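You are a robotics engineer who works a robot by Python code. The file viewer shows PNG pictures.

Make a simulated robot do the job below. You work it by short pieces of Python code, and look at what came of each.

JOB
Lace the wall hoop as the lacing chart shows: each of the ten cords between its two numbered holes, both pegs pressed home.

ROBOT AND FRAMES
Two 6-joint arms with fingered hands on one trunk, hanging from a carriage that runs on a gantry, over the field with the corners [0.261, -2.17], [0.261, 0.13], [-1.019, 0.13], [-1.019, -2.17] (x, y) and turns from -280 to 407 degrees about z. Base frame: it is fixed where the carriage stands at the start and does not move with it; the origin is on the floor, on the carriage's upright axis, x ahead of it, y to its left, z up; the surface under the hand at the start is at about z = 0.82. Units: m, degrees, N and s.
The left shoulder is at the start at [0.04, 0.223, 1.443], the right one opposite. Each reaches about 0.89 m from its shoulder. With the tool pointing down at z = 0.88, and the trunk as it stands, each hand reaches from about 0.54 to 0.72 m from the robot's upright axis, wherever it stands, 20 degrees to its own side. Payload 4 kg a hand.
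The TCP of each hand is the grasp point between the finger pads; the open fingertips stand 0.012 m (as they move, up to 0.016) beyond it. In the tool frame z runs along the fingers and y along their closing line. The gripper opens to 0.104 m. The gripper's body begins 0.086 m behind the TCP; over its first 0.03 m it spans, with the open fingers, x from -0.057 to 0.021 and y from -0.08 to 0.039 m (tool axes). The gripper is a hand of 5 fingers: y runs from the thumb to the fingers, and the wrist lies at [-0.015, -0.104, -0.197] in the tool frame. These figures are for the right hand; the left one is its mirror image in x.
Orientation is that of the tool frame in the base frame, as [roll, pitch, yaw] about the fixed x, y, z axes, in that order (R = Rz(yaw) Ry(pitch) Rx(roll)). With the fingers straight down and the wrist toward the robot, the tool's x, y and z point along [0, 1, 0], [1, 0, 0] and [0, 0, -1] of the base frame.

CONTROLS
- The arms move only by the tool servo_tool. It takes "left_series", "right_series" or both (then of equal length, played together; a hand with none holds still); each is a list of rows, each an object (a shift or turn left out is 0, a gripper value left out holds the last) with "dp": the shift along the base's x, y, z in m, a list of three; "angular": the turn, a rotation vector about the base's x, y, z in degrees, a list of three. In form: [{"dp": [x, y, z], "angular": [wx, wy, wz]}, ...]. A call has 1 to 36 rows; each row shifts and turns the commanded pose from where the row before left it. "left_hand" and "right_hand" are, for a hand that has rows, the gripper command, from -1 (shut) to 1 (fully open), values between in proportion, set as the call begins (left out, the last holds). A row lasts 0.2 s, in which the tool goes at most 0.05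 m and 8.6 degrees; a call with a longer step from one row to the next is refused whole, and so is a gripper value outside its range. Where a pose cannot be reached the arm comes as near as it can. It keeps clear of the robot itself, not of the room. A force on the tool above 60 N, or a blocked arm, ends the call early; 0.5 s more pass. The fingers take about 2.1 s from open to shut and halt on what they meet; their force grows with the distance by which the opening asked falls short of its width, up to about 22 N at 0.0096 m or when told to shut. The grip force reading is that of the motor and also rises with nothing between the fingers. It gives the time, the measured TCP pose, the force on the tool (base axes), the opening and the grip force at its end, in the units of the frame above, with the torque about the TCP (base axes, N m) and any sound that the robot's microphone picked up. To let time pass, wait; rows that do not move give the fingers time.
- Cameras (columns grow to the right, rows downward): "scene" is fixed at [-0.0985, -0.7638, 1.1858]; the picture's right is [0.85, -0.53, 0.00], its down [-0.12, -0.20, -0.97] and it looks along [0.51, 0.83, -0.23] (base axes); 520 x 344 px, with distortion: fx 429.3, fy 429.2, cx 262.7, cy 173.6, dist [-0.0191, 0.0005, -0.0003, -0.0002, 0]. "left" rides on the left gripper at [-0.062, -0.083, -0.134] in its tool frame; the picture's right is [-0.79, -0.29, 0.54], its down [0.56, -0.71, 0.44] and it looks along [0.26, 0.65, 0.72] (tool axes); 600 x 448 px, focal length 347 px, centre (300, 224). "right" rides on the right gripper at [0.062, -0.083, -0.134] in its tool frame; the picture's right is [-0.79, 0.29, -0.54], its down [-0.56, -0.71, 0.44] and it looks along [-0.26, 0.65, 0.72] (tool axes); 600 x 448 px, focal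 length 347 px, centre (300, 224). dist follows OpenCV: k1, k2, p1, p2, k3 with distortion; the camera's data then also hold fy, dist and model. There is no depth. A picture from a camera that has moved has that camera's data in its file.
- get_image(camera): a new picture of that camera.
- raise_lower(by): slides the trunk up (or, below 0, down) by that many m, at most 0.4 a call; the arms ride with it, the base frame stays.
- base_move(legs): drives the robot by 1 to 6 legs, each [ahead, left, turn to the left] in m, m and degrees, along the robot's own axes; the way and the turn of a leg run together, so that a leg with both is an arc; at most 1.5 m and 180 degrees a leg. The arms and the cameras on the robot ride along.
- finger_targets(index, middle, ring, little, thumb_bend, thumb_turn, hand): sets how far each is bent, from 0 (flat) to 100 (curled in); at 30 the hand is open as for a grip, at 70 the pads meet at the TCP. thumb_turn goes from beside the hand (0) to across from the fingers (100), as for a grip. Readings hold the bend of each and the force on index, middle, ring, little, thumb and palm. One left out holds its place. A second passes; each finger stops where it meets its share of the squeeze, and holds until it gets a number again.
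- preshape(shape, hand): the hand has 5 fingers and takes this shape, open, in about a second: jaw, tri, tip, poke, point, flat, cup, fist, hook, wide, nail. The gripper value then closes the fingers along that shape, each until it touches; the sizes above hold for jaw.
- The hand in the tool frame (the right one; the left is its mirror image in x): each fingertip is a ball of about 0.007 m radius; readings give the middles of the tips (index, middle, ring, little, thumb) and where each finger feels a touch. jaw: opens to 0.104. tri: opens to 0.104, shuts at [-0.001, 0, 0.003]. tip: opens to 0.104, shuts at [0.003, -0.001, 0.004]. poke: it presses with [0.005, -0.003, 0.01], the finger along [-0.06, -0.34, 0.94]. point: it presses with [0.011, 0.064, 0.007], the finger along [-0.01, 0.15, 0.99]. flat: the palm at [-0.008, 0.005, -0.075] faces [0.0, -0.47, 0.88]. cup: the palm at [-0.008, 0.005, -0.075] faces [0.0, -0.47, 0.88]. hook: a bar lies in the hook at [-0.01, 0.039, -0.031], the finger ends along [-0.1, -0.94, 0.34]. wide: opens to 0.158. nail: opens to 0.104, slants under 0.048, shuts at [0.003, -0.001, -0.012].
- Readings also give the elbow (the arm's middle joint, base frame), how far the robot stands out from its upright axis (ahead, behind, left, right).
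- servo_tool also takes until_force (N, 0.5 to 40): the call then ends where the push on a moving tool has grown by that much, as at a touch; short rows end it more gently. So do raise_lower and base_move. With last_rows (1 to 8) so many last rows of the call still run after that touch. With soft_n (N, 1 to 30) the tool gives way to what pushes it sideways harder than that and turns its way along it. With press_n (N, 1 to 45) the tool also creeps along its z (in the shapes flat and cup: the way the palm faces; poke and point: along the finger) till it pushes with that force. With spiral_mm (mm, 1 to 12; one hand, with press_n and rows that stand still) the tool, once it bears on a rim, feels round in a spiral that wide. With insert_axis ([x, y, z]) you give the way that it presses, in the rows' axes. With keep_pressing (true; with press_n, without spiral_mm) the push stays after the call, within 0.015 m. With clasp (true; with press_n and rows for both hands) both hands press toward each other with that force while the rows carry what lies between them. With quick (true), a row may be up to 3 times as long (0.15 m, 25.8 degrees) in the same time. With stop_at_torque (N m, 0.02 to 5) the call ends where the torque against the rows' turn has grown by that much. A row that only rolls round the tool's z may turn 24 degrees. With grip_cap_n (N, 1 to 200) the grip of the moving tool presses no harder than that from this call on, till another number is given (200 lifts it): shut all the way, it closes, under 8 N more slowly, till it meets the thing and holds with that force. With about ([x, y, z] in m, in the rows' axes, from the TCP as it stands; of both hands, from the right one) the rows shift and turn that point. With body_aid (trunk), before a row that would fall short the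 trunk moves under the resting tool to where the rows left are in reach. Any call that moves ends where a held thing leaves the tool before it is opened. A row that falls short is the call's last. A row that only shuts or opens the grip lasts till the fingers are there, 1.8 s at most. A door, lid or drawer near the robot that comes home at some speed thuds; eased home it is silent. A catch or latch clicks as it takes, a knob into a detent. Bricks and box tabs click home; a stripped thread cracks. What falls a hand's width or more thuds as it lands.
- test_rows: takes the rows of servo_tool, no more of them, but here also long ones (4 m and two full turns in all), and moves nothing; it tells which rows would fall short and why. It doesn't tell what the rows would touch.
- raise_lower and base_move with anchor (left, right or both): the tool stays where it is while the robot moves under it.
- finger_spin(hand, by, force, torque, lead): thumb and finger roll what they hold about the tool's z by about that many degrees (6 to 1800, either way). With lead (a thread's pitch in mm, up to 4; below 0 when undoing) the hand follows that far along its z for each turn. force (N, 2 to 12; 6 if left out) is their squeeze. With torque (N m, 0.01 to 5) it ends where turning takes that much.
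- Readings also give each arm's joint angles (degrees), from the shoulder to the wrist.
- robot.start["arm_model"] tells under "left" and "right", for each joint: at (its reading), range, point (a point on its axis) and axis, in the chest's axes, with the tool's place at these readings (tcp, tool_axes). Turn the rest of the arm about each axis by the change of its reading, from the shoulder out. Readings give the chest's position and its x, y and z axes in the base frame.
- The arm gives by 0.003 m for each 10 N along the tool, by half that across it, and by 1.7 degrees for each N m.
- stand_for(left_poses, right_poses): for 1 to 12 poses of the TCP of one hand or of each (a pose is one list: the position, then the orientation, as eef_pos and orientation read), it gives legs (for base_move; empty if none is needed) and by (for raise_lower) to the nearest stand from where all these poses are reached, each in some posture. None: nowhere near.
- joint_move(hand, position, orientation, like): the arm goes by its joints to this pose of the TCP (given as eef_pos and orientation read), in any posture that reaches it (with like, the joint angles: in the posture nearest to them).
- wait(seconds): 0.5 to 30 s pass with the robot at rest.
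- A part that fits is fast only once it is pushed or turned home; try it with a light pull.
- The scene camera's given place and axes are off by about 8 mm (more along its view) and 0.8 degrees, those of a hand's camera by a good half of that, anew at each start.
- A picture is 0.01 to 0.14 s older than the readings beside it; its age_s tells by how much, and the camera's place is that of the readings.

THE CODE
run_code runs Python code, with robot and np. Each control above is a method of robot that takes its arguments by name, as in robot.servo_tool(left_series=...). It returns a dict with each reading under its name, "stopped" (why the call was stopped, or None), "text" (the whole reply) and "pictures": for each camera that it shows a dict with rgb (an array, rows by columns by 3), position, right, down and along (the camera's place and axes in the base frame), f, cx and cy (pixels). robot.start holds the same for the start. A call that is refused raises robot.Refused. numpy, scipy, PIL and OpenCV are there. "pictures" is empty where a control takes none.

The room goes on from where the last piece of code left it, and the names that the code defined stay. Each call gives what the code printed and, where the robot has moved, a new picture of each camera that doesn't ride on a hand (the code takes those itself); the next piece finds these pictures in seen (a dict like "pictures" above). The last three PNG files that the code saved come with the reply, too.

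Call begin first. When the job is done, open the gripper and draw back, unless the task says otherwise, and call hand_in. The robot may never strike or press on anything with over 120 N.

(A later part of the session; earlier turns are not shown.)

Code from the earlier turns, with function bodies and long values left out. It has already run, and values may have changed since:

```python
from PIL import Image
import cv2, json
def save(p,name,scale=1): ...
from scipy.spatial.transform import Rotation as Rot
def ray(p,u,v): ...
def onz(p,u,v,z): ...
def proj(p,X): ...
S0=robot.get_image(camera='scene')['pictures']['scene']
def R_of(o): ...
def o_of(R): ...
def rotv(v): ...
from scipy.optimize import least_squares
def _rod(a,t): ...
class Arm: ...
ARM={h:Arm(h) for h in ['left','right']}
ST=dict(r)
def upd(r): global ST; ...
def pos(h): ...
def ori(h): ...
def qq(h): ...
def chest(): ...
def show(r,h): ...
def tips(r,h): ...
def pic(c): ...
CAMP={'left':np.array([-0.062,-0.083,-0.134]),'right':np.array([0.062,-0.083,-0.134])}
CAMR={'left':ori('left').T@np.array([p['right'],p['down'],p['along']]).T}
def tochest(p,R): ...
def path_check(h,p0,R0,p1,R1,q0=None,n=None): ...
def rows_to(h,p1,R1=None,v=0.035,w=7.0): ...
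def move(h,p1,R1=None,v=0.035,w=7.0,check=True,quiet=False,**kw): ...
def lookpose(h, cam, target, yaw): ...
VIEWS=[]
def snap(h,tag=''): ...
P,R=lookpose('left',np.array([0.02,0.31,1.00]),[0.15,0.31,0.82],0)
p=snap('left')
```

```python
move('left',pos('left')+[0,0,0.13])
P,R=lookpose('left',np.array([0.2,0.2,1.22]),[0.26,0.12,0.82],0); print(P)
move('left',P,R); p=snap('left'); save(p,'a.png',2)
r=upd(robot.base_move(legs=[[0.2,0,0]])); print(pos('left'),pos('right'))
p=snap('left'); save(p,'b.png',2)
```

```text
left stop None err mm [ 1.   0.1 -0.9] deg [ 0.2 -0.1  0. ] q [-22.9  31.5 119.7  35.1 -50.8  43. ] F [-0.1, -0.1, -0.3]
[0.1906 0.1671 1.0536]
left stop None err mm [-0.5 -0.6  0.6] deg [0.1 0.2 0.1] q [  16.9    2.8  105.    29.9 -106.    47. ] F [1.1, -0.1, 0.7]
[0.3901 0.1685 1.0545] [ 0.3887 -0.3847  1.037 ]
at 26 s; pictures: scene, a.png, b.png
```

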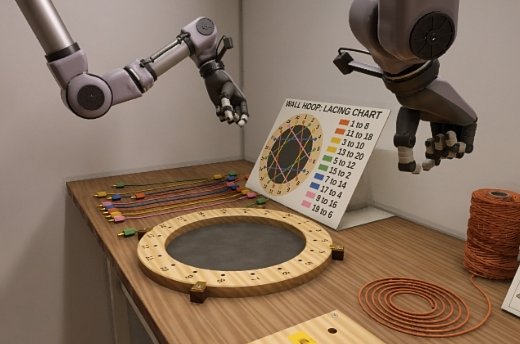

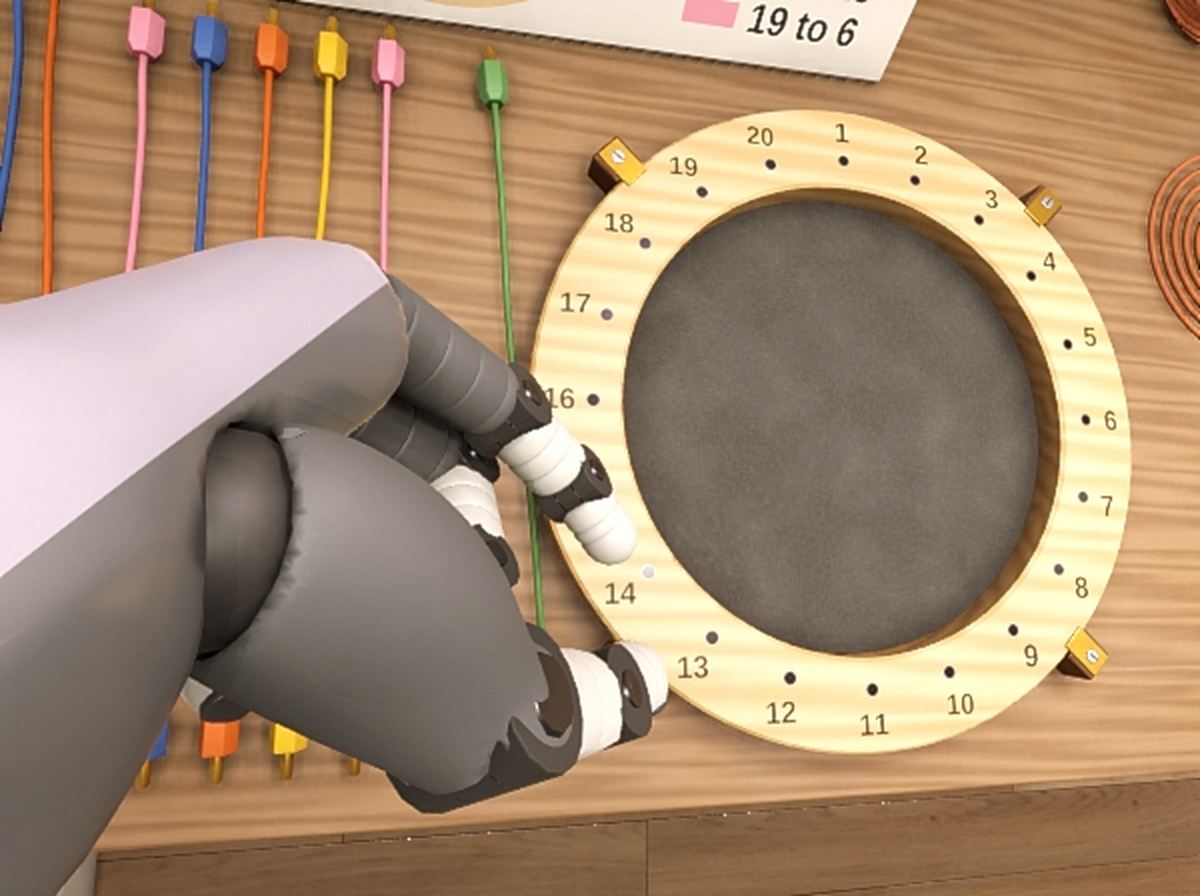

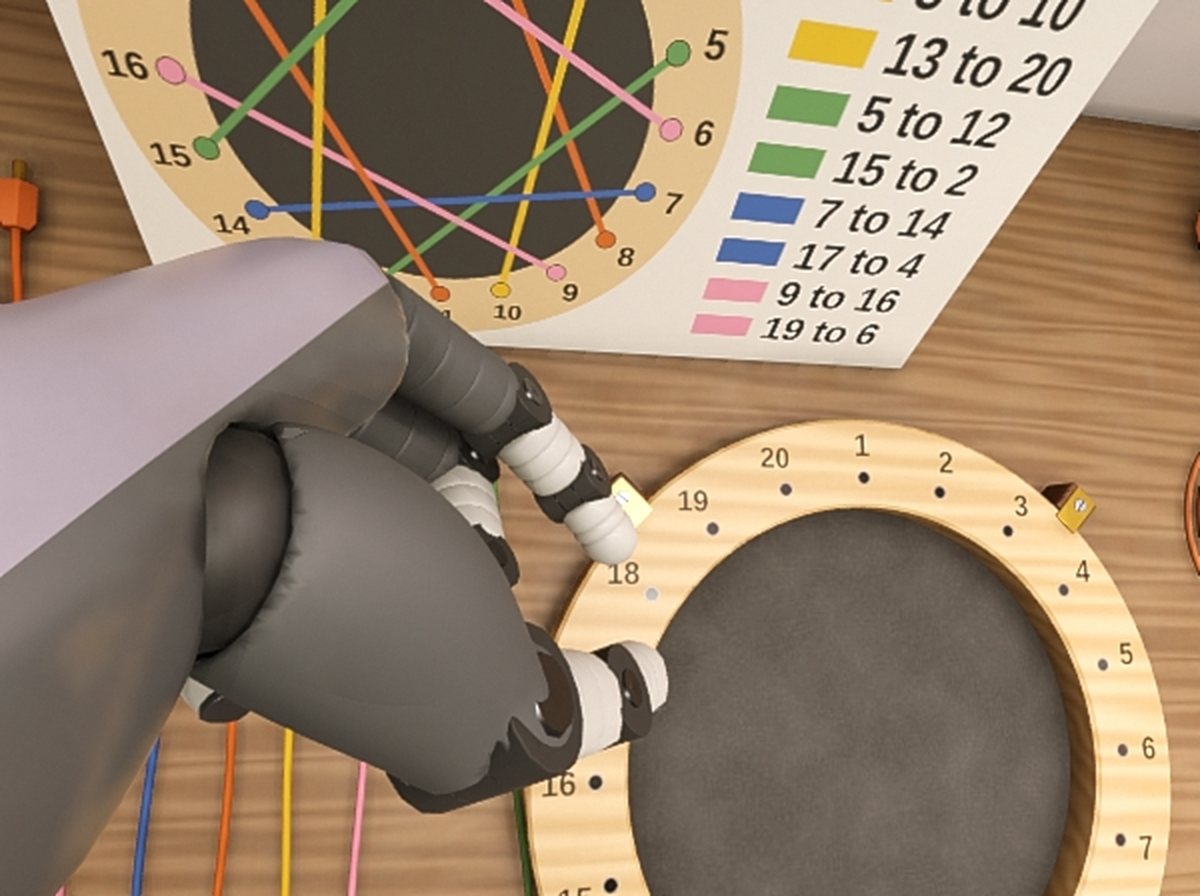

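```python
def tri(rays):
    A=np.zeros((3,3));b=np.zeros(3)
    for o,d in rays:
        M=np.eye(3)-np.outer(d,d);A+=M;b+=M@o
    X=np.linalg.solve(A,b)
    return X,[round(float(np.linalg.norm(np.cross(X-o,d))*1000),2) for o,d in rays]
L0={'position': np.array([0.5094, 0.3645, 1.1699]), 'right': np.array([-0.2882, -0.7889, -0.5427]), 'down': np.array([-0.7058,  0.558 , -0.4363]), 'along': np.array([ 0.6471,  0.2573, -0.7177]), 'f': 346.8, 'cx': 300.0, 'cy': 224.0}
R0c={'position': np.array([ 0.4039, -0.3248,  1.1713]), 'right': np.array([ 0.2878, -0.7889,  0.543 ]), 'down': np.array([-0.7061, -0.5578, -0.4362]), 'along': np.array([ 0.647 , -0.2578, -0.7176]), 'f': 346.8, 'cx': 300.0, 'cy': 224.0}
print('chart TL',tri([ray(S0,717/2.5,246/2.5),ray(L0,487/1.5,64/1.5)]))
print('chart BL',tri([ray(S0,613/2.5,470/2.5),ray(L0,874/1.5,634/1.5)]))
print('chart BR',tri([ray(S0,842/2.5,575/2.5),ray(VIEWS[3],878/2,81/2),ray(VIEWS[4],901/2,367/2)]))
print('wall',onz(L0,420/1.5,480/1.5,0.82),onz(L0,650/1.5,333/1.5,0.82),onz(R0c,50/1.5,57/1.5,.82))
print('spool top',tri([ray(S0,1247/2.5,484/2.5),ray(R0c,420/1.5,252/1.5)]))
A={1:(843,161),2:(915,180),3:(979,219),4:(1031,275),5:(1068,344),6:(1086,420),16:(593,400),17:(607,314),18:(645,243),19:(702,192),20:(770,164)}
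B={1:(864,478),2:(940,492),3:(1008,531),4:(1064,590),5:(1103,664),6:(1122,750),16:(595,782),18:(652,594),19:(713,528),20:(786,489)}
for k in B: print(k,tri([ray(VIEWS[3],A[k][0]/2-.25,A[k][1]/2-.25),ray(VIEWS[4],B[k][0]/2-.25,B[k][1]/2-.25)]))
print('pink pin',tri([ray(VIEWS[0],1114/2,640/2),ray(VIEWS[1],700/2,700/2),ray(VIEWS[2],845/2,630/2)]))
print(onz(VIEWS[0],450,355,.82),onz(VIEWS[2],450,387,.82))
```

```text
chart TL (array([0.6705, 0.3481, 1.0942]), [8.89, 8.89])
chart BL (array([0.5165, 0.346 , 0.836 ]), [5.95, 5.95])
chart BR (array([ 0.5189, -0.0717,  0.8312]), [7.04, 3.68, 4.18])
wall [0.7124 0.5627 0.82  ] [0.7141 0.3459 0.82  ] [ 0.7175 -0.0722  0.82  ]
spool top (array([ 0.6295, -0.365 ,  0.9726]), [6.3, 6.3])
1 (array([ 0.44  , -0.0257,  0.8528]), [0.69, 0.69])
2 (array([ 0.4328, -0.0751,  0.8531]), [0.6, 0.6])
3 (array([ 0.4101, -0.1183,  0.8547]), [0.6, 0.6])
4 (array([ 0.3752, -0.1529,  0.8555]), [0.77, 0.77])
5 (array([ 0.3313, -0.1771,  0.8544]), [0.65, 0.65])
6 (array([ 0.282 , -0.1843,  0.855 ]), [0.47, 0.47])
16 (array([0.2807, 0.1323, 0.852 ]), [0.04, 0.04])
18 (array([0.3744, 0.1021, 0.8519]), [0.3, 0.3])
19 (array([0.41  , 0.0667, 0.8511]), [0.37, 0.37])
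20 (array([0.4326, 0.023 , 0.8521]), [0.55, 0.55])
pink pin (array([0.0875, 0.2481, 0.832 ]), [2.85, 1.31, 1.79])
[0.0562 0.3302 0.82  ] [0.0552 0.2387 0.82  ]
at 26 s; pictures: none, as the robot has not moved
```

```python
ZT=0.823; ZH=0.853; HC=np.array([0.281,-0.026]); HR=0.159
def sd_box(P,lo,hi):
    d=np.maximum(np.array(lo)-P,P-np.array(hi)); return np.linalg.norm(np.maximum(d,0),axis=-1)+np.minimum(d.max(-1),0)
def sd_wedge(P,y0,y1):
    n=np.array([-0.87,0,0.492]); d=np.stack([(P-np.array([0.513,0,0.823]))@n,P[...,2]-1.10,y0-P[...,1],P[...,1]-y1],-1)
    return np.linalg.norm(np.maximum(d,0),axis=-1)+np.minimum(d.max(-1),0)
def sd_ring(P,r0,r1,z,c=None):
    c=HC if c is None else c
    r=np.linalg.norm(P[...,:2]-c,axis=-1); d=np.stack([np.maximum(r0-r,r-r1),P[...,2]-z],-1)
    return np.linalg.norm(np.maximum(d,0),axis=-1)+np.minimum(d.max(-1),0)
YW=0.70
def sd_far(P):
    return np.min([sd_wedge(P,-0.075,0.352),sd_wedge(P,-1.0,-0.40),0.705-P[...,0],YW-P[...,1],
      sd_ring(P,-1,0.055,0.98,np.array([0.63,-0.365])),sd_box(P,[0.05,-2.3,0.7],[0.75,-0.33,0.90]),
      np.linalg.norm(P-np.array([-0.0985,-0.764,1.186]),axis=-1)-0.10],0)
def sd_near(P):
    return np.minimum(sd_box(P,[0.055,-2.3,0],[0.75,0.8,ZT]),sd_ring(P,0.135,0.198,ZH))
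def sd_env(P): return np.minimum(sd_far(P),sd_near(P))
# hand spheres for the right hand (x,y,z,r), tool frame
HS=np.array([[0.006,0.014,0.002,0.008],[0.008,0.03,-0.013,0.009],[0.01,0.045,-0.035,0.011],[0.011,0.045,-0.075,0.014],
 [0.001,-0.016,0.002,0.008],[0.001,-0.03,-0.015,0.01],[0.001,-0.04,-0.045,0.014],[0.002,-0.035,-0.085,0.022],
 [-0.01,0.012,-0.023,0.01],[-0.028,0.01,-0.028,0.01],[-0.046,0.008,-0.04,0.01],[-0.01,0.03,-0.035,0.011],[-0.03,0.03,-0.038,0.011],[-0.049,0.026,-0.048,0.01],
 [-0.045,0.035,-0.08,0.016],[-0.016,0.04,-0.08,0.016],[-0.015,-0.01,-0.105,0.035],[-0.015,-0.05,-0.135,0.04],[0.068,-0.09,-0.143,0.022],[0.03,-0.085,-0.15,0.015]])
HSP={'right':HS,'left':HS*np.array([-1,1,1,1])}
def spheres(h,q):
    p,R,P,A=ARM[h].fk(q,True)
    S=[np.r_[P[1]+(P[2]-P[1])*s,0.058] for s in np.linspace(0.3,1,5)]+[np.r_[P[3],0.05]]+[np.r_[P[3]+(P[4]-P[3])*s,0.042] for s in (0.25,0.5,0.75)]+[np.r_[P[4],0.052],np.r_[P[5],0.042]]
    H=HSP[h].copy(); H[:,:3]=p+H[:,:3]@R.T
    return np.array(S),H
def Bpose():
    c,C=chest(); return np.array([c[0],c[1],np.degrees(np.arctan2(C[1,0],C[0,0])),c[2]])
def BT(B): return np.array([B[0],B[1],B[3]]),rotv([0,0,B[2]])
def clear(h,q,B=None):
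    c,C=BT(Bpose() if B is None else B); S,H=spheres(h,q)
    Sw=c+S[:,:3]@C.T; Hw=c+H[:,:3]@C.T
    return (sd_env(Sw)-S[:,3]).min(),(sd_env(Hw)-H[:,3]).min()
def armgap(ql,qr):
    a=np.vstack(spheres('left',ql)); b=np.vstack(spheres('right',qr))
    return (np.linalg.norm(a[:,None,:3]-b[None,:,:3],axis=-1)-a[:,None,3]-b[None,:,3]).min()
def fkw(h,q,B=None):
    c,C=chest() if B is None else BT(B); p,R=ARM[h].fk(q); return c+C@p,C@R
def other(h): return 'left' if h=='right' else 'right'
def qpath(h,q1,n=40):
    q0=qq(h); Q=[q0+(np.array(q1)-q0)*s for s in np.linspace(0,1,n)]
    cl=np.array([clear(h,q) for q in Q]); g=min(armgap(q,qq('right')) if h=='left' else armgap(qq('left'),q) for q in Q)
    return Q,cl.min(0),g
r=upd(robot.base_move(legs=[[-0.2,0,0]]))
print(Bpose(),qq('left'),qq('right'))
qn=np.array([15,20,100,0,-80,0.])
print(qpath('right',qn)[1:],fkw('right',qn))
for q in qpath('right',qn,8)[0]: print(q,fkw('right',q)[0])
```

```text
[-0.2971 -0.0015  0.1891  1.4428] [  16.9    2.8  105.1   29.9 -105.9   46.9] [-65.3 130.1 102.6 -25.2 -22.5 154.2]
(array([0.0903, 0.127 ]), np.float64(0.37041381541423524)) (array([ 0.2403, -0.452 ,  1.0677]), array([[ 0.0854,  0.9952, -0.0488],
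       [ 0.94  , -0.0967, -0.3273],
       [-0.3305, -0.0179, -0.9437]]))
[-65.3 130.1 102.6 -25.2 -22.5 154.2] [ 0.1908 -0.3857  1.0369]
[-53.8286 114.3714 102.2286 -21.6    -30.7143 132.1714] [ 0.233  -0.4863  1.114 ]
[-42.3571  98.6429 101.8571 -18.     -38.9286 110.1429] [ 0.2303 -0.5792  1.1685]
[-30.8857  82.9143 101.4857 -14.4    -47.1429  88.1143] [ 0.2006 -0.6458  1.184 ]
[-19.4143  67.1857 101.1143 -10.8    -55.3571  66.0857] [ 0.1704 -0.6702  1.16  ]
[ -7.9429  51.4571 100.7429  -7.2    -63.5714  44.0571] [ 0.1633 -0.6437  1.114 ]
[  3.5286  35.7286 100.3714  -3.6    -71.7857  22.0286] [ 0.189  -0.5677  1.0742]
[ 15.  20. 100.   0. -80.   0.] [ 0.2403 -0.452   1.0677]
at 28 s; pictures: scene
```

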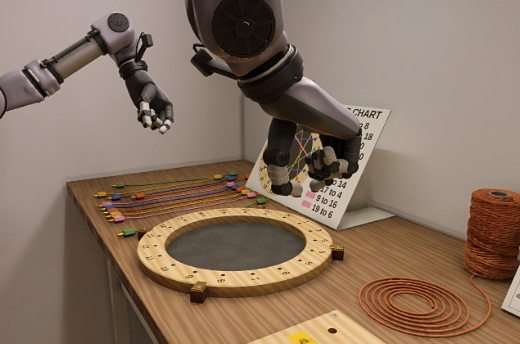

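```python
def q7(q): return [float(q[0]),float(q[1]),0.0]+[float(x) for x in q[2:]]
def jmove(h,q,minclear=0.02):
    Q,cl,g=qpath(h,q)
    if cl.min()<minclear or g<0.01: raise RuntimeError(f'jmove clearance {cl} gap {g}')
    p,R=fkw(h,q)
    r=upd(robot.joint_move(hand=h,position=p.tolist(),orientation=o_of(R).tolist(),like=q7(q)))
    print(h,'jmove',r['stopped'],'q',qq(h),'dq',np.abs(qq(h)-q).max().round(1),'t',r['t'])
    return r
upd(robot.preshape(shape='tip',hand='right')); upd(robot.servo_tool(right_series=[{}],right_hand=-0.6))
try:
    r=jmove('right',qn)
except robot.Refused as e: print('refused',e)
print(Bpose())
```

```text
right jmove None q [ 14.8  20.3 100.1   0.4 -79.8   0.3] dq 0.4 t 35.4
[-0.2976 -0.0015  0.1891  1.4424]
at 35 s; pictures: scene
```

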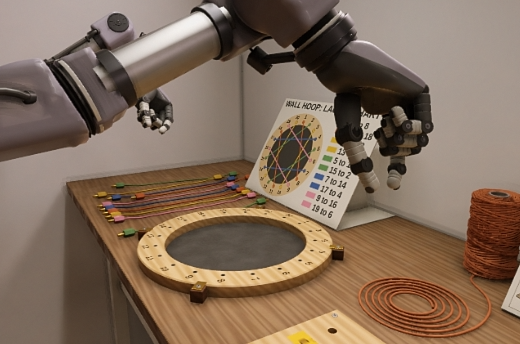

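```python
rng=np.random.default_rng(0)
def margin(h,q): return np.minimum(q-ARM[h].rng[:,0],ARM[h].rng[:,1]-q).min()
def solve(h,p,R,B=None,q0=None):
    c,C=chest() if B is None else BT(B)
    return ARM[h].ik(C.T@(p-c),C.T@R,qq(h) if q0 is None else q0)
r=upd(robot.base_move(legs=[[0.08,0,0]]))
qnL=np.array([15,20,100,0,-80,0.])
def calib_views(h,n,yaws):
    out=[]
    for yaw in yaws:
        for tr in range(300):
            cam=np.r_[HC+rng.uniform(-0.22,0.15,2)*[1,0]+rng.uniform(-0.2,0.2,2)*[0,1],ZH+rng.uniform(0.22,0.36)]
            tg=np.r_[HC+rng.uniform(-0.07,0.07,2),ZH]
            P,R=lookpose(h,cam,tg,yaw+rng.uniform(-10,10))
            q,e=solve(h,P,R)
            if e>1e-3 or margin(h,q)<6 or abs(q[4])<15: continue
            Q,cl,g=qpath(h,q,15)
            if cl.min()<0.055 or g<0.05: continue
            try: jmove(h,q)
            except robot.Refused as ex: print('ref',ex); continue
            robot.wait(seconds=0.5); upd(robot.wait(seconds=0.5))
            out.append(snap(h,'cal')); break
        else: print('none',yaw)
    return out
CL=calib_views('left',0,[0,-30,-60,-90,-45,0,30,60,30,0])
jmove('left',qnL)
Image.fromarray(np.vstack([np.hstack([v['rgb'] for v in CL[i:i+3]]) for i in (0,3,6)])).resize((1350,1008)).save('a.png')
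```

```text
left jmove None q [ 15.9  -1.2  94.9  42.  -99.4  45.7] dq 0.4 t 37.6
left jmove None q [ -0.5  -3.4 106.2  42.3 -93.1  23. ] dq 0.2 t 39.9
left jmove None q [ 45.5  -9.7  39.7  24.9 -96.1  -8.2] dq 0.3 t 43.3
ref it found no way there; nothing moved
left jmove None q [  10.8    1.4   86.6 -147.5   82.8  102.2] dq 176.8 t 49.5
left jmove None q [  14.3    2.    74.6 -129.3   80.3  159.9] dq 0.1 t 52.2
none 0
none 30
none 60
none 30
none 0
left jmove None q [ 14.8  19.9 100.   -0.2 -79.8   0. ] dq 0.2 t 57.2
Traceback (most recent call last):
  File "code13", line 28, in <module>
    Image.fromarray(np.vstack([np.hstack([v['rgb'] for v in CL[i:i+3]]) for i in (0,3,6)])).resize((1350,1008)).save('a.png')
                               ~~~~~~~~~^^^^^^^^^^^^^^^^^^^^^^^^^^^^^^^
ValueError: need at least one array to concatenate
at 57 s; pictures: scene
```

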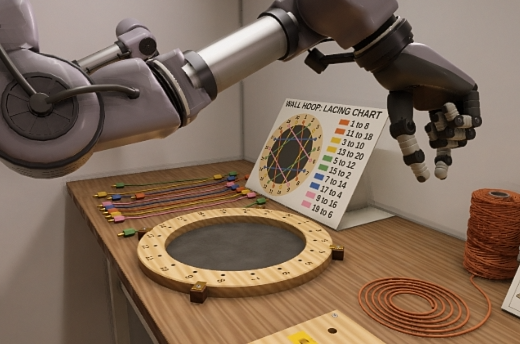

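```python
def poses_to_rows(h,poses,v=0.04,w=7.5,start=None):
    # resample a dense pose list to rows
    p0,R0=(pos(h),ori(h)) if start is None else start
    rows=[]; i=0; N=len(poses)
    while i<N:
        j=i
        while j+1<N and np.linalg.norm(poses[j+1][0]-p0)<=v and np.degrees(Rot.from_matrix(poses[j+1][1]@R0.T).magnitude())<=w: j+=1
        p1,R1=poses[j]; d=p1-p0; rv=np.degrees(Rot.from_matrix(R1@R0.T).as_rotvec())
        n=max(1,int(np.ceil(max(np.linalg.norm(d)/v,np.linalg.norm(rv)/w)-1e-9)))
        rows+=[{'dp':(d/n).tolist(),'angular':(rv/n).tolist()} for _ in range(n)]
        p0,R0=p1,R1; i=j+1
    return rows
def jposes(h,q1,n=150):
    q0=qq(h); return [fkw(h,q0+(np.array(q1)-q0)*s) for s in np.linspace(0,1,n)[1:]]
rows=poses_to_rows('right',jposes('right',np.array([15,0,90,30,-90,30.])))
t=robot.test_rows(right_series=rows); print(len(rows),t)
rows=poses_to_rows('right',jposes('right',np.array([15,-22,110,60,-90,30.])))
t=robot.test_rows(right_series=rows); print(len(rows),t)
Image.fromarray(np.vstack([np.hstack([v['rgb'] for v in CL[i:i+3]]) for i in (0,2)])).resize((1350,672)).save('a.png')
```

```text
9 {'stopped': None, 'text': 'every row is in reach\nright fingertips at the last pose, as now bent (base frame): [[0.295, -0.132, 0.955], [0.289, -0.178, 0.99], [0.284, -0.195, 0.988], [0.278, -0.211, 0.986], [0.263, -0.137, 0.97]]', 'every row is in reach': '', 'right fingertips at the last pose, as now bent (base frame)': [[0.295, -0.132, 0.955], [0.289, -0.178, 0.99], [0.284, -0.195, 0.988], [0.278, -0.211, 0.986], [0.263, -0.137, 0.97]], 'pictures': {}}
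17 {'stopped': None, 'text': "right hand would fall short: row 13, 14, 15, 16, 17 (row 13: the arm would meet the robot's body; short by 0.025 m and 4.0 degrees; the last pose is in reach with the trunk moved by -0.1 m; with body_aid the robot looks for a place from which the rows are in reach)\nright fingertips at the last pose, as now bent (base frame): [[0.26, 0.103, 1.242], [0.264, 0.047, 1.23], [0.266, 0.037, 1.214], [0.267, 0.028, 1.199], [0.229, 0.086, 1.235]]", 'right hand would fall short': "row 13, 14, 15, 16, 17 (row 13: the arm would meet the robot's body; short by 0.025 m and 4.0 degrees; the last pose is in reach with the trunk moved by -0.1 m; with body_aid the robot looks for a place from which the rows are in reach)", 'right fingertips at the last pose, as now bent (base frame)': [[0.26, 0.103, 1.242], [0.264, 0.047, 1.23], [0.266, 0.037, 1.214], [0.267, 0.028, 1.199], [0.229, 0.086, 1.235]], 'pictures': {}}
at 57 s; pictures: scene, a.png
```

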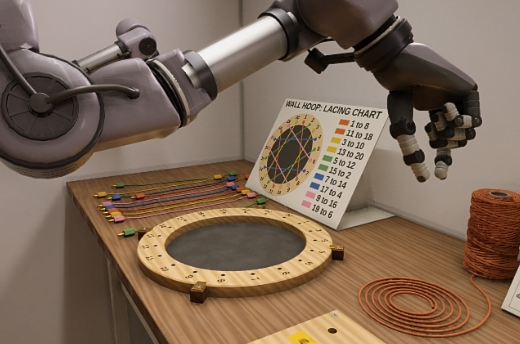

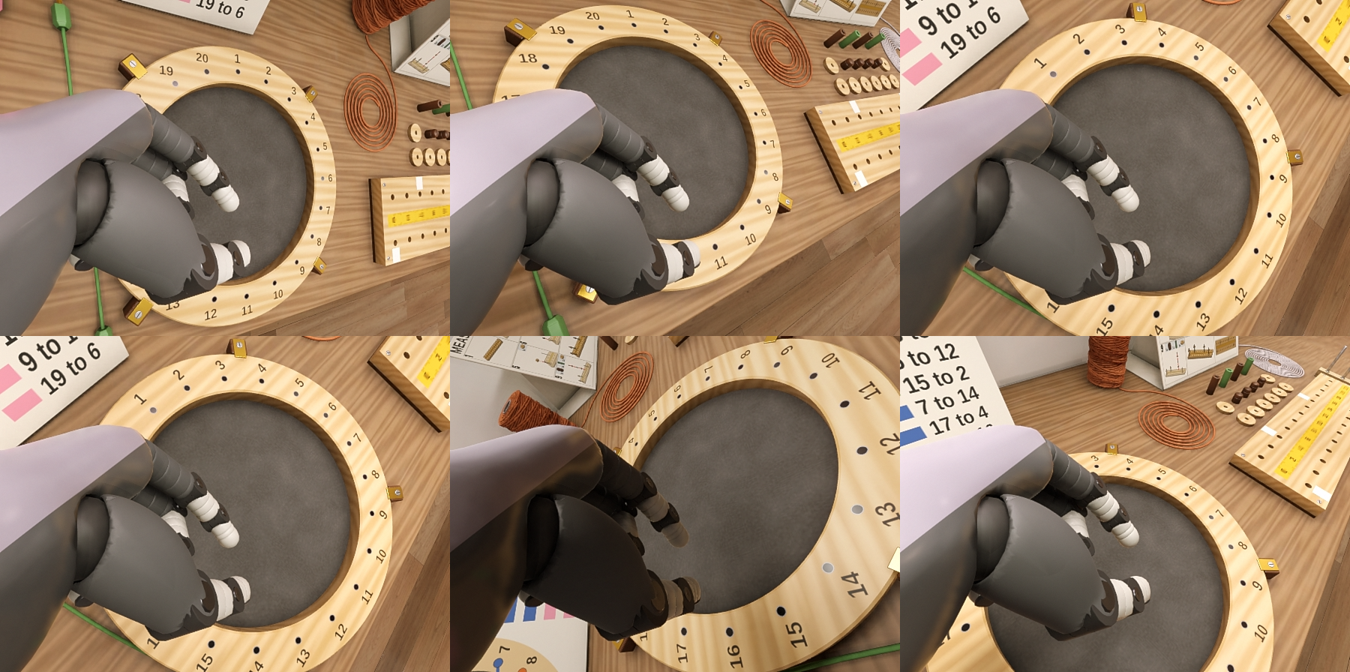

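```python
def test(h,rows):
    # long lists: merge to <=36 rows for the test
    if len(rows)>36:
        k=int(np.ceil(len(rows)/36)); R2=[]
        for i in range(0,len(rows),k):
            g=rows[i:i+k]; d=sum(np.array(x['dp']) for x in g); Rm=np.eye(3)
            for x in g: Rm=rotv(x['angular'])@Rm
            R2.append({'dp':d.tolist(),'angular':np.degrees(Rot.from_matrix(Rm).as_rotvec()).tolist()})
        rows=R2
    t=robot.test_rows(**{h+'_series':rows})
    return ('every row is in reach' in t['text']),t['text'].split('\n')[0]
def run_rows(h,rows,**kw):
    while rows:
        r=upd(robot.servo_tool(**{h+'_series':rows[:36]},**kw)); rows=rows[36:]
        if r['stopped']: print('STOPPED',r['stopped']); break
    return r
def jgo(h,q,minclear=0.02,mingap=0.01,v=0.04,w=7.5,quiet=False):
    Q,cl,g=qpath(h,q)
    if cl.min()<minclear or g<mingap: raise RuntimeError(f'jgo clearance {cl} gap {g}')
    rows=poses_to_rows(h,jposes(h,q),v,w)
    ok,txt=test(h,rows)
    if not ok: raise RuntimeError(txt)
    r=run_rows(h,rows)
    dq=np.abs(qq(h)-q).max()
    if not quiet or dq>3: print(h,'jgo',r['stopped'],'q',qq(h),'dq',dq.round(1),'t',r['t'])
    if r['stopped'] or dq>10: raise RuntimeError('jgo off')
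    return r
def calib_views(h,yaws):
    out=[]; sg=1 if h=='left' else -1
    for yaw in yaws:
        for tr in range(400):
            cam=np.r_[HC+rng.uniform(-0.25,0.1)*np.array([1,0])+rng.uniform(-0.2,0.2)*np.array([0,1]),ZH+rng.uniform(0.22,0.34)]
            tg=np.r_[HC+rng.uniform(-0.07,0.07,2)+[0,0.06*sg],ZH]
            P,R=lookpose(h,cam,tg,yaw+rng.uniform(-10,10))
            q,e=solve(h,P,R)
            if e>1e-3 or margin(h,q)<6 or q[4]>-15: continue
            Q,cl,g=qpath(h,q,15)
            if cl.min()<0.055 or g<0.05: continue
            if not test(h,poses_to_rows(h,jposes(h,q)))[0]: continue
            jgo(h,q)
            upd(robot.wait(seconds=0.5))
            out.append(snap(h,'cal')); break
        else: print('none',yaw)
    return out
CL+=calib_views('left',[10,30,-10,-40])
jgo('left',qnL)
CR=calib_views('right',[0,-20,-35,10,30,50,65,40,15])
jgo('right',qn)
Image.fromarray(np.vstack([np.hstack([v['rgb'] for v in CR[i:i+3]]) for i in (0,3)])).resize((1350,672)).save('a.png')
```

```text
left jgo None q [ 21.4  -9.5  78.6  22.2 -88.5  40.6] dq 0.1 t 59.9
left jgo None q [ 11.8  -9.1  87.2  27.9 -81.5  67.4] dq 0.2 t 61.9
left jgo None q [  5.1  -0.6  95.6  51.7 -83.9  35.8] dq 0.3 t 63.8
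left jgo None q [  2.3  -5.  118.8  20.7 -99.8   5.8] dq 0.2 t 66.1
left jgo None q [ 15.2  20.2  99.9   0.6 -80.2   0.2] dq 0.6 t 68.9
right jgo None q [-30.3  13.8 136.9  48.1 -60.3  46. ] dq 0.4 t 71.8
right jgo None q [-13.5  -4.6 122.6  24.4 -73.7  55.2] dq 0.7 t 73.3
right jgo None q [  18.4    2.    79.9   48.1 -102.9   69.6] dq 0.4 t 75.6
right jgo None q [  19.8   -7.1   91.6   27.2 -100.8   25.9] dq 0.4 t 78.1
right jgo None q [ -8.2  10.4 122.4  48.  -80.1  13.2] dq 0.6 t 79.8
right jgo None q [  45.4    2.3   44.7   40.5 -108.5   -9.5] dq 1.7 t 82.0
right jgo None q [ 41.6  -2.3  42.5  33.3 -99.8 -16.6] dq 1.6 t 83.4
right jgo None q [   9.9    1.9   96.    48.3 -104.9   16.5] dq 0.2 t 85.1
right jgo None q [-17.2  13.2 125.8  45.4 -66.3  38.7] dq 0.4 t 87.2
right jgo None q [ 15.3  20.   99.6   0.2 -79.9  -0.3] dq 0.4 t 90.3
at 90 s; pictures: scene, a.png
```

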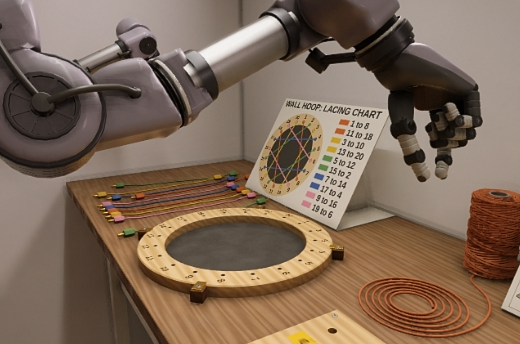

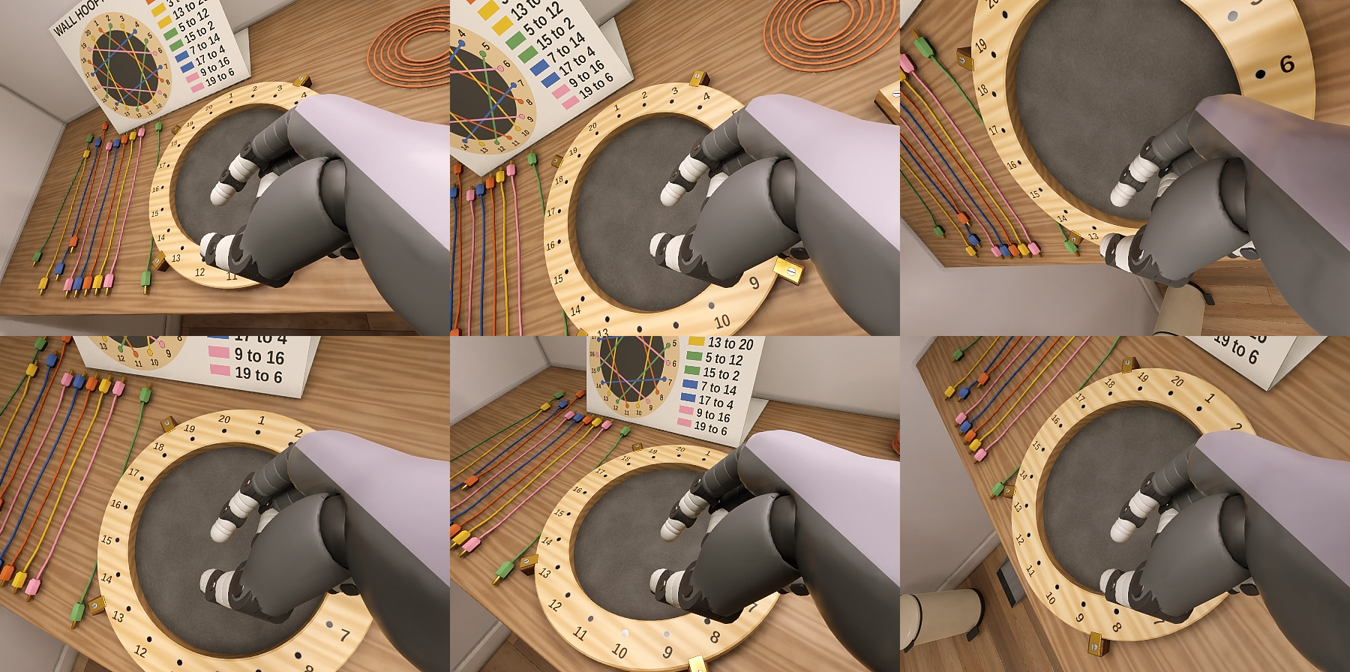

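```python
for v in CL[:6]+CR[:6]:
    Rc=np.array([v['right'],v['down'],v['along']]).T
    print(v['h'],v['tR'].T@(v['position']-v['tp']),np.degrees(Rot.from_matrix(v['tR'].T@Rc@CAMR[v['h']].T).as_rotvec()).round(2))
poly=np.array([[0,145],[150,112],[200,128],[275,178],[325,260],[322,290],[340,320],[340,370],[225,415],[185,400],[90,370],[50,448],[0,448]])
MASK={'left':np.zeros((448,600),np.uint8)}; cv2.fillPoly(MASK['left'],[poly],1); MASK['left']=cv2.dilate(MASK['left'],np.ones((17,17),np.uint8)); MASK['right']=MASK['left'][:,::-1].copy()
def holes(par):
    a=np.radians(par[4]-18*np.arange(20)); return np.c_[par[0]+par[3]*np.cos(a),par[1]+par[3]*np.sin(a),np.full(20,par[2])]
HP=np.array([0.281,-0.026,0.853,0.159,0.])
CAL={h:np.zeros(7) for h in ARM}
def cam(v,c=None):
    c=CAL[v['h']] if c is None else c
    Rc=np.array([v['right'],v['down'],v['along']]).T; U,_,Vt=np.linalg.svd(Rc); Rc=U@Vt
    o=v['position']+Rc@c[:3]; Rc=Rc@Rot.from_rotvec(c[3:6]).as_matrix()
    return {'position':o,'right':Rc[:,0],'down':Rc[:,1],'along':Rc[:,2],'f':v['f']*(1+c[6]),'cx':v['cx']-0.5,'cy':v['cy']-0.5,'rgb':v['rgb']}
def detect(v,H,win=8):
    c=cam(v); uv=proj(c,H); im=v['rgb'].astype(float); Y=im[...,0]-im[...,2]; out={}
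    for k,(u,w) in enumerate(uv):
        if not(12<u<588 and 12<w<436) or MASK[v['h']][int(w),int(u)]: continue
        rad=0.0037*c['f']/((H[k]-c['position'])@c['along'])
        n=int(win+rad); x0,y0=max(0,int(u)-n),max(0,int(w)-n); sub=Y[y0:y0+2*n+2,x0:x0+2*n+2]
        bg=np.median(sub); m=(sub<0.5*bg).astype(np.uint8)
        nl,lab,stt,cen=cv2.connectedComponentsWithStats(m)
        best=None
        for j in range(1,nl):
            ar=stt[j,4]; 
            if ar<0.25*np.pi*rad**2 or ar>2.2*np.pi*rad**2 or ar<0.55*stt[j,2]*stt[j,3]: continue
            if stt[j,0]==0 or stt[j,1]==0 or stt[j,0]+stt[j,2]==m.shape[1] or stt[j,1]+stt[j,3]==m.shape[0]: continue
            d=np.hypot(cen[j,0]+x0-u,cen[j,1]+y0-w)
            if d<win and (best is None or d<best[0]): best=(d,j)
        if best:
            mm=cv2.dilate((lab==best[1]).astype(np.uint8),np.ones((3,3),np.uint8)); wt=np.clip((0.85*bg-sub)/(0.6*bg),0,1)*mm
            yy,xx=np.mgrid[:sub.shape[0],:sub.shape[1]]; out[k]=np.array([(wt*xx).sum()/wt.sum()+x0,(wt*yy).sum()/wt.sum()+y0])
    return out
CV=CL+CR+[VIEWS[1],VIEWS[2],VIEWS[3],VIEWS[4]]
for it,win in enumerate([8,5,4]):
    D=[detect(v,holes(HP),win) for v in CV]
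    def res(x):
        H=holes(x[:5]); c={'left':x[5:12],'right':x[12:19]}; R=[]
        for v,d in zip(CV,D):
            if d: R.append((proj(cam(v,c[v['h']]),H[list(d)])-np.array(list(d.values()))).ravel())
        return np.concatenate(R)
    s=least_squares(res,np.r_[HP,CAL['left'],CAL['right']],loss='soft_l1',f_scale=0.5,x_scale=0.001)
    HP=s.x[:5]; CAL={'left':s.x[5:12],'right':s.x[12:19]}
    print(sum(map(len,D)),np.sqrt(np.mean(s.fun**2)),np.median(np.abs(s.fun)),HP,CAL)
for v,d in zip(CV,D):
    if d:
        e=proj(cam(v),holes(HP)[list(d)])-np.array(list(d.values())); print(v['h'],len(d),e.mean(0).round(2),e.std(0).round(2))
```

```text
left [-0.0626 -0.0814 -0.1345] [-0.04  0.    0.04]
left [-0.0624 -0.0825 -0.1333] [ 0.13  0.12 -0.03]
left [-0.0606 -0.0824 -0.1336] [ 0.07  0.05 -0.09]
left [-0.0608 -0.0844 -0.1334] [ 0.07  0.01 -0.19]
left [-0.0618 -0.0824 -0.1345] [ 0.03  0.03 -0.14]
left [-0.0621 -0.0831 -0.1342] [-0.03 -0.18 -0.13]
right [ 0.062  -0.0823 -0.1356] [-0.05  0.08  0.1 ]
right [ 0.0608 -0.0824 -0.1344] [-0.02  0.15 -0.14]
right [ 0.0632 -0.0848 -0.1353] [-0.13  0.3  -0.02]
right [ 0.0631 -0.083  -0.1347] [-0.04  0.08 -0.03]
right [ 0.0616 -0.0823 -0.1359] [-0.1  -0.07  0.07]
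right [ 0.061  -0.0828 -0.135 ] [ 0.13 -0.05 -0.02]
140 0.6418805146761655 0.4200519314697999 [ 0.2843 -0.0291  0.8422  0.1601  0.1284] {'left': array([ 0.0017, -0.0009,  0.0092,  0.0025, -0.0079,  0.0023, -0.0073]), 'right': array([ 0.0002, -0.0036, -0.0002, -0.0091, -0.0019, -0.0099, -0.004 ])}
222 0.7801464080437558 0.4400498762196321 [ 0.2846 -0.03    0.8415  0.1606  0.0891] {'left': array([ 0.0014, -0.0014,  0.0103,  0.0018, -0.0064,  0.0027, -0.0104]), 'right': array([-0.0017, -0.0006,  0.0026, -0.0018,  0.0071, -0.0068, -0.0172])}
220 0.7979337654408963 0.4603225517212266 [ 0.2846 -0.03    0.8415  0.1606  0.0929] {'left': array([ 0.0013, -0.0014,  0.0101,  0.0019, -0.0063,  0.0026, -0.0099]), 'right': array([-0.0018, -0.0006,  0.0025, -0.0018,  0.0074, -0.0069, -0.0171])}
left 11 [0.58 1.6 ] [0.21 0.2 ]
left 12 [-0.79  0.04] [0.18 0.13]
left 15 [ 0.48 -0.48] [0.21 0.19]
left 10 [-0.35  0.07] [0.23 0.24]
left 7 [0.29 0.5 ] [0.1  0.29]
left 10 [-0.32  0.17] [0.21 0.13]
left 11 [ 0.83 -0.51] [0.3  0.29]
left 12 [-0.52  0.24] [0.19 0.25]
left 13 [-0.08 -0.18] [0.22 0.22]
right 3 [-0.83  0.97] [0.11 0.17]
right 13 [-0.78 -0.16] [0.25 0.19]
right 9 [0.53 0.79] [0.26 0.56]
right 12 [0.61 0.08] [0.44 0.48]
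right 12 [-1.31  1.94] [0.22 0.29]
right 13 [ 0.45 -1.24] [0.23 0.27]
right 14 [-0.58  0.02] [0.18 0.21]
right 12 [ 1.51 -0.19] [0.43 0.35]
right 12 [-0.1 -0.2] [0.41 0.46]
left 2 [0.23 1.09] [0.04 0.01]
left 2 [-0.57 -0.03] [0.25 0.02]
left 7 [0.38 0.35] [0.19 0.29]
left 8 [-0.22 -1.85] [0.28 0.2 ]
at 90 s; pictures: none, as the robot has not moved
```

```python
for h in ARM:
    vs=[v for v in VIEWS if v['h']==h]
    CAMP[h]=np.mean([v['tR'].T@(v['position']-v['tp']) for v in vs],0)
    CAMR[h]=Rot.from_matrix([v['tR'].T@np.array([v['right'],v['down'],v['along']]).T for v in vs]).mean().as_matrix()
    print(h,CAMP[h],np.std([v['tR'].T@(v['position']-v['tp']) for v in vs],0))
CAMP={'left':np.array([-0.062,-0.083,-0.134]),'right':np.array([0.062,-0.083,-0.134])}
WT=0.5
def cam(v,c=None):
    h=v['h']; c=CAL[h] if c is None else c
    key=('_b',WT)
    if key not in v:
        R1=Rot.from_matrix(np.array([v['right'],v['down'],v['along']]).T); R2=Rot.from_matrix(v['tR']@CAMR[h])
        Rc=(Rot.from_rotvec(WT*(R2*R1.inv()).as_rotvec())*R1).as_matrix()
        v[key]=((1-WT)*v['position']+WT*(v['tp']+v['tR']@CAMP[h]),Rc)
    o,Rc=v[key]
    o=o+Rc@c[:3]; Rc=Rc@Rot.from_rotvec(c[3:6]).as_matrix()
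    return {'position':o,'right':Rc[:,0],'down':Rc[:,1],'along':Rc[:,2],'f':v['f']*(1+c[6]),'cx':v['cx']-0.5,'cy':v['cy']-0.5,'rgb':v['rgb']}
def fit(freef=False):
    def res(x):
        H=holes(x[:5]); c={'left':x[5:12],'right':x[12:19]}; R=[]
        for v,d in zip(CV,D):
            if d: R.append((proj(cam(v,c[v['h']]),H[list(d)])-np.array(list(d.values()))).ravel())
        R.append(np.array([x[11],x[18]])*(1 if freef else 1e4))
        return np.concatenate(R)
    return least_squares(res,np.r_[HP,np.zeros(14)],loss='soft_l1',f_scale=1.0,x_scale=0.001)
for WT in [0,0.5,0.75,1]:
  for ff in [False,True]:
    s=fit(ff); print(WT,ff,np.sqrt(np.mean(s.fun**2)).round(3),s.x[:5],s.x[5:12],s.x[12:])
```

```text
left [-0.0612 -0.0827 -0.1337] [0.001  0.0008 0.0007]
right [ 0.0618 -0.0834 -0.1349] [0.0008 0.001  0.0009]
0 False 0.835 [ 0.2846 -0.0301  0.8411  0.1605  0.1054] [ 0.0006 -0.0012  0.008   0.0026 -0.0038  0.0026 -0.    ] [-0.0008 -0.0002 -0.0025 -0.0009  0.0045 -0.0074 -0.    ]
0 True 0.792 [ 0.2846 -0.03    0.8415  0.1606  0.0983] [ 0.0015 -0.0014  0.0103  0.0018 -0.0066  0.0026 -0.0104] [-0.0018 -0.0005  0.0027 -0.0017  0.0075 -0.007  -0.0182]
0.5 False 0.499 [ 0.2838 -0.03    0.8417  0.1601  0.0419] [ 0.0012 -0.0009  0.0082  0.0016 -0.0051  0.004  -0.    ] [-0.0011  0.0006 -0.0025 -0.0003  0.0046 -0.007  -0.    ]
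0.5 True 0.481 [ 0.2838 -0.0299  0.8419  0.1601  0.0448] [ 0.0014 -0.0009  0.0086  0.0014 -0.0058  0.004  -0.0024] [-0.0018  0.0003  0.0009 -0.0009  0.0064 -0.0071 -0.0111]
0.75 False 0.437 [ 0.2834 -0.0299  0.842   0.1599  0.0127] [ 0.0014 -0.0008  0.0082  0.001  -0.0054  0.0048  0.    ] [-0.0013  0.001  -0.0026  0.0001  0.0047 -0.0069 -0.    ]
0.75 True 0.429 [ 0.2834 -0.0298  0.8421  0.1599  0.014 ] [ 0.0013 -0.0007  0.0079  0.001  -0.0052  0.0048  0.0008] [-0.0018  0.0007 -0.0002 -0.0005  0.0059 -0.007  -0.0074]
1 False 0.495 [ 0.283  -0.0299  0.8423  0.1598 -0.0114] [ 0.0016 -0.0007  0.0082  0.0004 -0.0058  0.0056  0.    ] [-0.0016  0.0013 -0.0026  0.0002  0.0048 -0.007  -0.    ]
1 True 0.489 [ 0.283  -0.0298  0.8423  0.1597 -0.0145] [ 0.0013 -0.0005  0.0072  0.0007 -0.0048  0.0057  0.004 ] [-0.0018  0.0011 -0.0013 -0.0002  0.0054 -0.0069 -0.0036]
at 90 s; pictures: none, as the robot has not moved
```

```python
WT=0.78; s=fit(False); HP=s.x[:5]; CAL={'left':s.x[5:12],'right':s.x[12:19]}; print(HP,CAL)
HOLE=holes(HP); HC=HP[:2].copy(); ZH=HP[2]
def toolcam(h):
    c=CAL[h]; Rc=CAMR[h]; o=CAMP[h]+Rc@c[:3]; Rc=Rc@Rot.from_rotvec(c[3:6]).as_matrix()
    return {'position':o,'right':Rc[:,0],'down':Rc[:,1],'along':Rc[:,2],'f':346.8,'cx':299.5,'cy':223.5}
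def crop(rgb,uc,vc,w,hh,s):
    x0=int(round(uc-w/2)); y0=int(round(vc-hh/2))
    im=Image.fromarray(rgb).crop((x0,y0,x0+w,y0+hh)).resize((w*s,hh*s),Image.BICUBIC)
    f=lambda uv:((np.asarray(uv)-[x0,y0]+0.5)*s-0.5)
    return np.array(im),f,(x0,y0)
def I(x): return tuple(int(round(a)) for a in x)
out=[]
for v in (CL[6],CR[3]):
    im,f,_=crop(v['rgb'],300,300,130,130,5); tc=toolcam(v['h'])
    for t in v['tips'][[0,4]]:
        cv2.circle(im,I(f(proj(tc,t))),int(5*0.007*346.8/((t-tc['position'])@tc['along'])),(255,0,0),1)
    out.append(im)
Image.fromarray(np.hstack(out)).save('a.png')
def T(*obs,s=2): return tri([ray(cam(VIEWS[i]),(u+.5)/s-.5,(w+.5)/s-.5) for i,u,w in obs])
print('pink pin tip',T((0,1114,642),(1,700,701),(2,846,632)))
print('pink pin base',T((0,1114,609),(1,700,660),(2,834,580)))
print('pink back',T((0,1113,549),(1,700,581),(2,817,497)))
print('chart BR',T((3,878,81),(4,901,367)))
print('edge',[onz(cam(VIEWS[i]),450,w,0.82) for i,w in ((0,355),(1,389),(2,387))])
print('hoop outer',np.linalg.norm(onz(cam(VIEWS[3]),1131/2,440/2,ZH)[:2]-HC),'inner',np.linalg.norm(onz(cam(VIEWS[3]),1060/2,440/2,ZH)[:2]-HC))
```

```text
[ 0.2834 -0.0299  0.842   0.1599  0.0095] {'left': array([ 0.0014, -0.0007,  0.0082,  0.0009, -0.0054,  0.0049,  0.    ]), 'right': array([-0.0014,  0.001 , -0.0026,  0.0001,  0.0047, -0.0069, -0.    ])}
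pink pin tip (array([0.0897, 0.2493, 0.8297]), [0.58, 0.52, 0.27])
pink pin base (array([0.1031, 0.2495, 0.8301]), [0.74, 0.75, 0.04])
pink back (array([0.1279, 0.2494, 0.8298]), [0.5, 0.56, 0.15])
chart BR (array([ 0.5169, -0.0713,  0.8243]), [0.65, 0.65])
edge [array([0.0593, 0.3329, 0.82  ]), array([0.0596, 0.182 , 0.82  ]), array([0.0596, 0.2399, 0.82  ])]
hoop outer 0.19450558367487192 inner 0.14124432961668396
at 90 s; pictures: a.png
```

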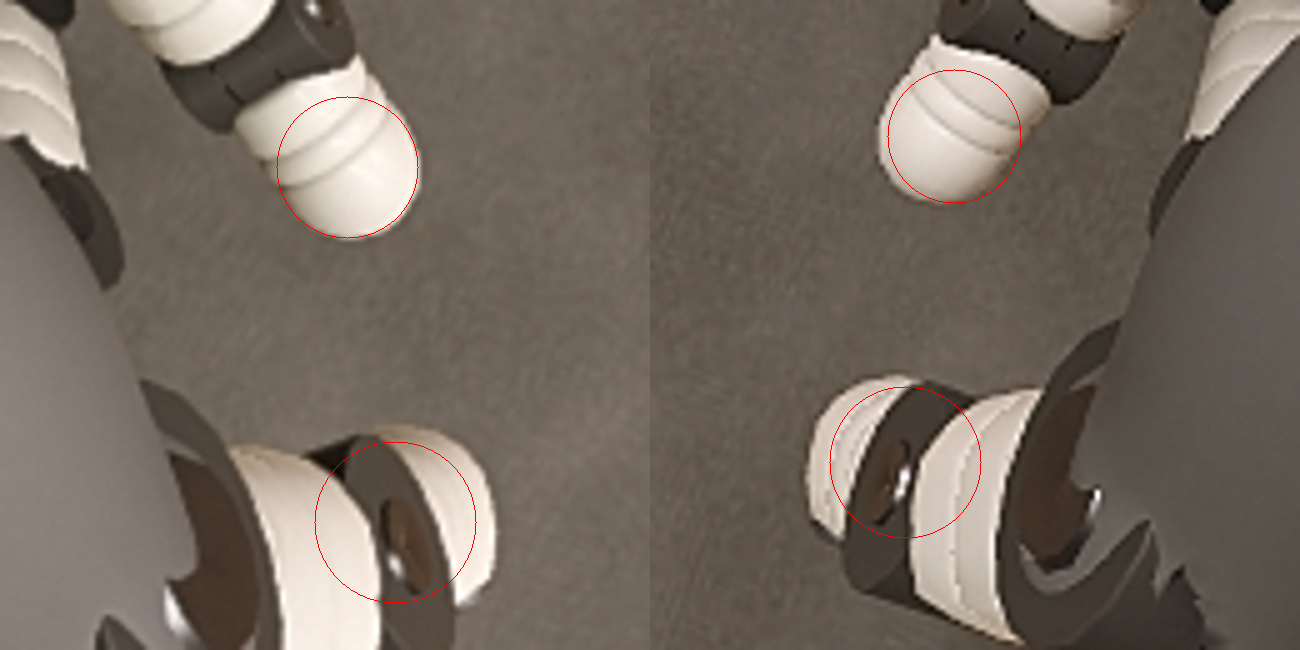

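```python
ZT=0.822
for g in [-0.3,-0.45,-0.55,-0.65,-0.75,-0.55,-0.45]:
    r=upd(robot.servo_tool(left_series=[{}]*6,left_hand=g)); t=np.array(r['left_fingertips']); print(g,r['left_grip_width'],t[0],t[4],np.linalg.norm(t[0]-t[4]).round(4))
def base_to(B,anchor=None):
    B0=Bpose(); r=None
    if B[3]-B0[3]>0.004:
        while B[3]-Bpose()[3]>0.004: r=upd(robot.raise_lower(by=float(min(0.4,B[3]-Bpose()[3]))))
    x,y,hd=ST['robot x, y, heading']; B0=Bpose()
    dth=(B[2]-B0[2]+180)%360-180
    d=rotv([0,0,-B0[2]])[:2,:2]@(np.array(B[:2])-B0[:2])
    print(d,dth)
r=upd(robot.base_move(legs=[[0.12,0.1,0]])); print(Bpose())
P,R=lookpose('left',np.array([0.38,0.47,1.16]),[0.46,0.47,0.82],0)
q,e=solve('left',P,R); print(P,q,e,qpath('left',q)[1:])
```

```text
-0.3 0.0371 [-0.0082  0.0255  0.0035] [-0.0005 -0.0255  0.0032] 0.0516
-0.45 0.0269 [-0.0063  0.0208  0.0035] [ 0.0003 -0.0223  0.0023] 0.0436
-0.55 0.0242 [-0.0062  0.0177  0.0033] [-0.0005 -0.02    0.0026] 0.0381
-0.65 0.0196 [-0.0073  0.0154  0.004 ] [ 0.0004 -0.0169  0.0034] 0.0332
-0.75 0.0146 [-0.0071  0.014   0.0035] [ 0.0004 -0.0139  0.0031] 0.0289
-0.55 0.0236 [-0.0075  0.0177  0.0038] [-0.0003 -0.0189  0.0032] 0.0373
-0.45 0.0296 [-0.0073  0.0205  0.0041] [ 0.0005 -0.0228  0.0026] 0.044
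[-0.0989  0.1006  0.1948  1.4431]
[0.3845 0.4702 0.9907] [ 11.5607  29.1297  93.4027  44.105  -86.4548  35.8064] 1.2119148935579545e-06 (array([0.0892, 0.1025]), np.float64(0.4006298744822011))
at 104 s; pictures: scene
```

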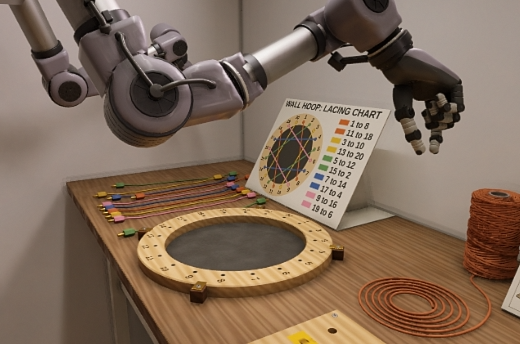

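```python
jgo('left',q); upd(robot.servo_tool(left_series=[{}]*3,left_hand=-0.6)); v1=snap('left'); save(v1,'a.png',2)
P,R=lookpose('left',np.array([0.33,0.50,1.16]),[0.42,0.56,0.82],15)
q,e=solve('left',P,R); print(P,q,e,qpath('left',q)[1:])
jgo('left',q); upd(robot.wait(seconds=0.5)); v2=snap('left'); save(v2,'b.png',2); print(v1['i'],v2['i'])
```

```text
left jgo None q [ 11.7  29.4  93.1  44.6 -86.7  35.7] dq 0.5 t 105.7
[0.3397 0.5205 0.9922] [ -4.4461  40.1401 106.1244  40.5422 -75.0639  56.5442] 8.953002187610948e-06 (array([0.0756, 0.0743]), np.float64(0.4159017886620252))
left jgo None q [ -5.   40.6 106.5  40.8 -74.4  57.1] dq 0.7 t 108.1
23 24
at 109 s; pictures: scene, a.png, b.png
```

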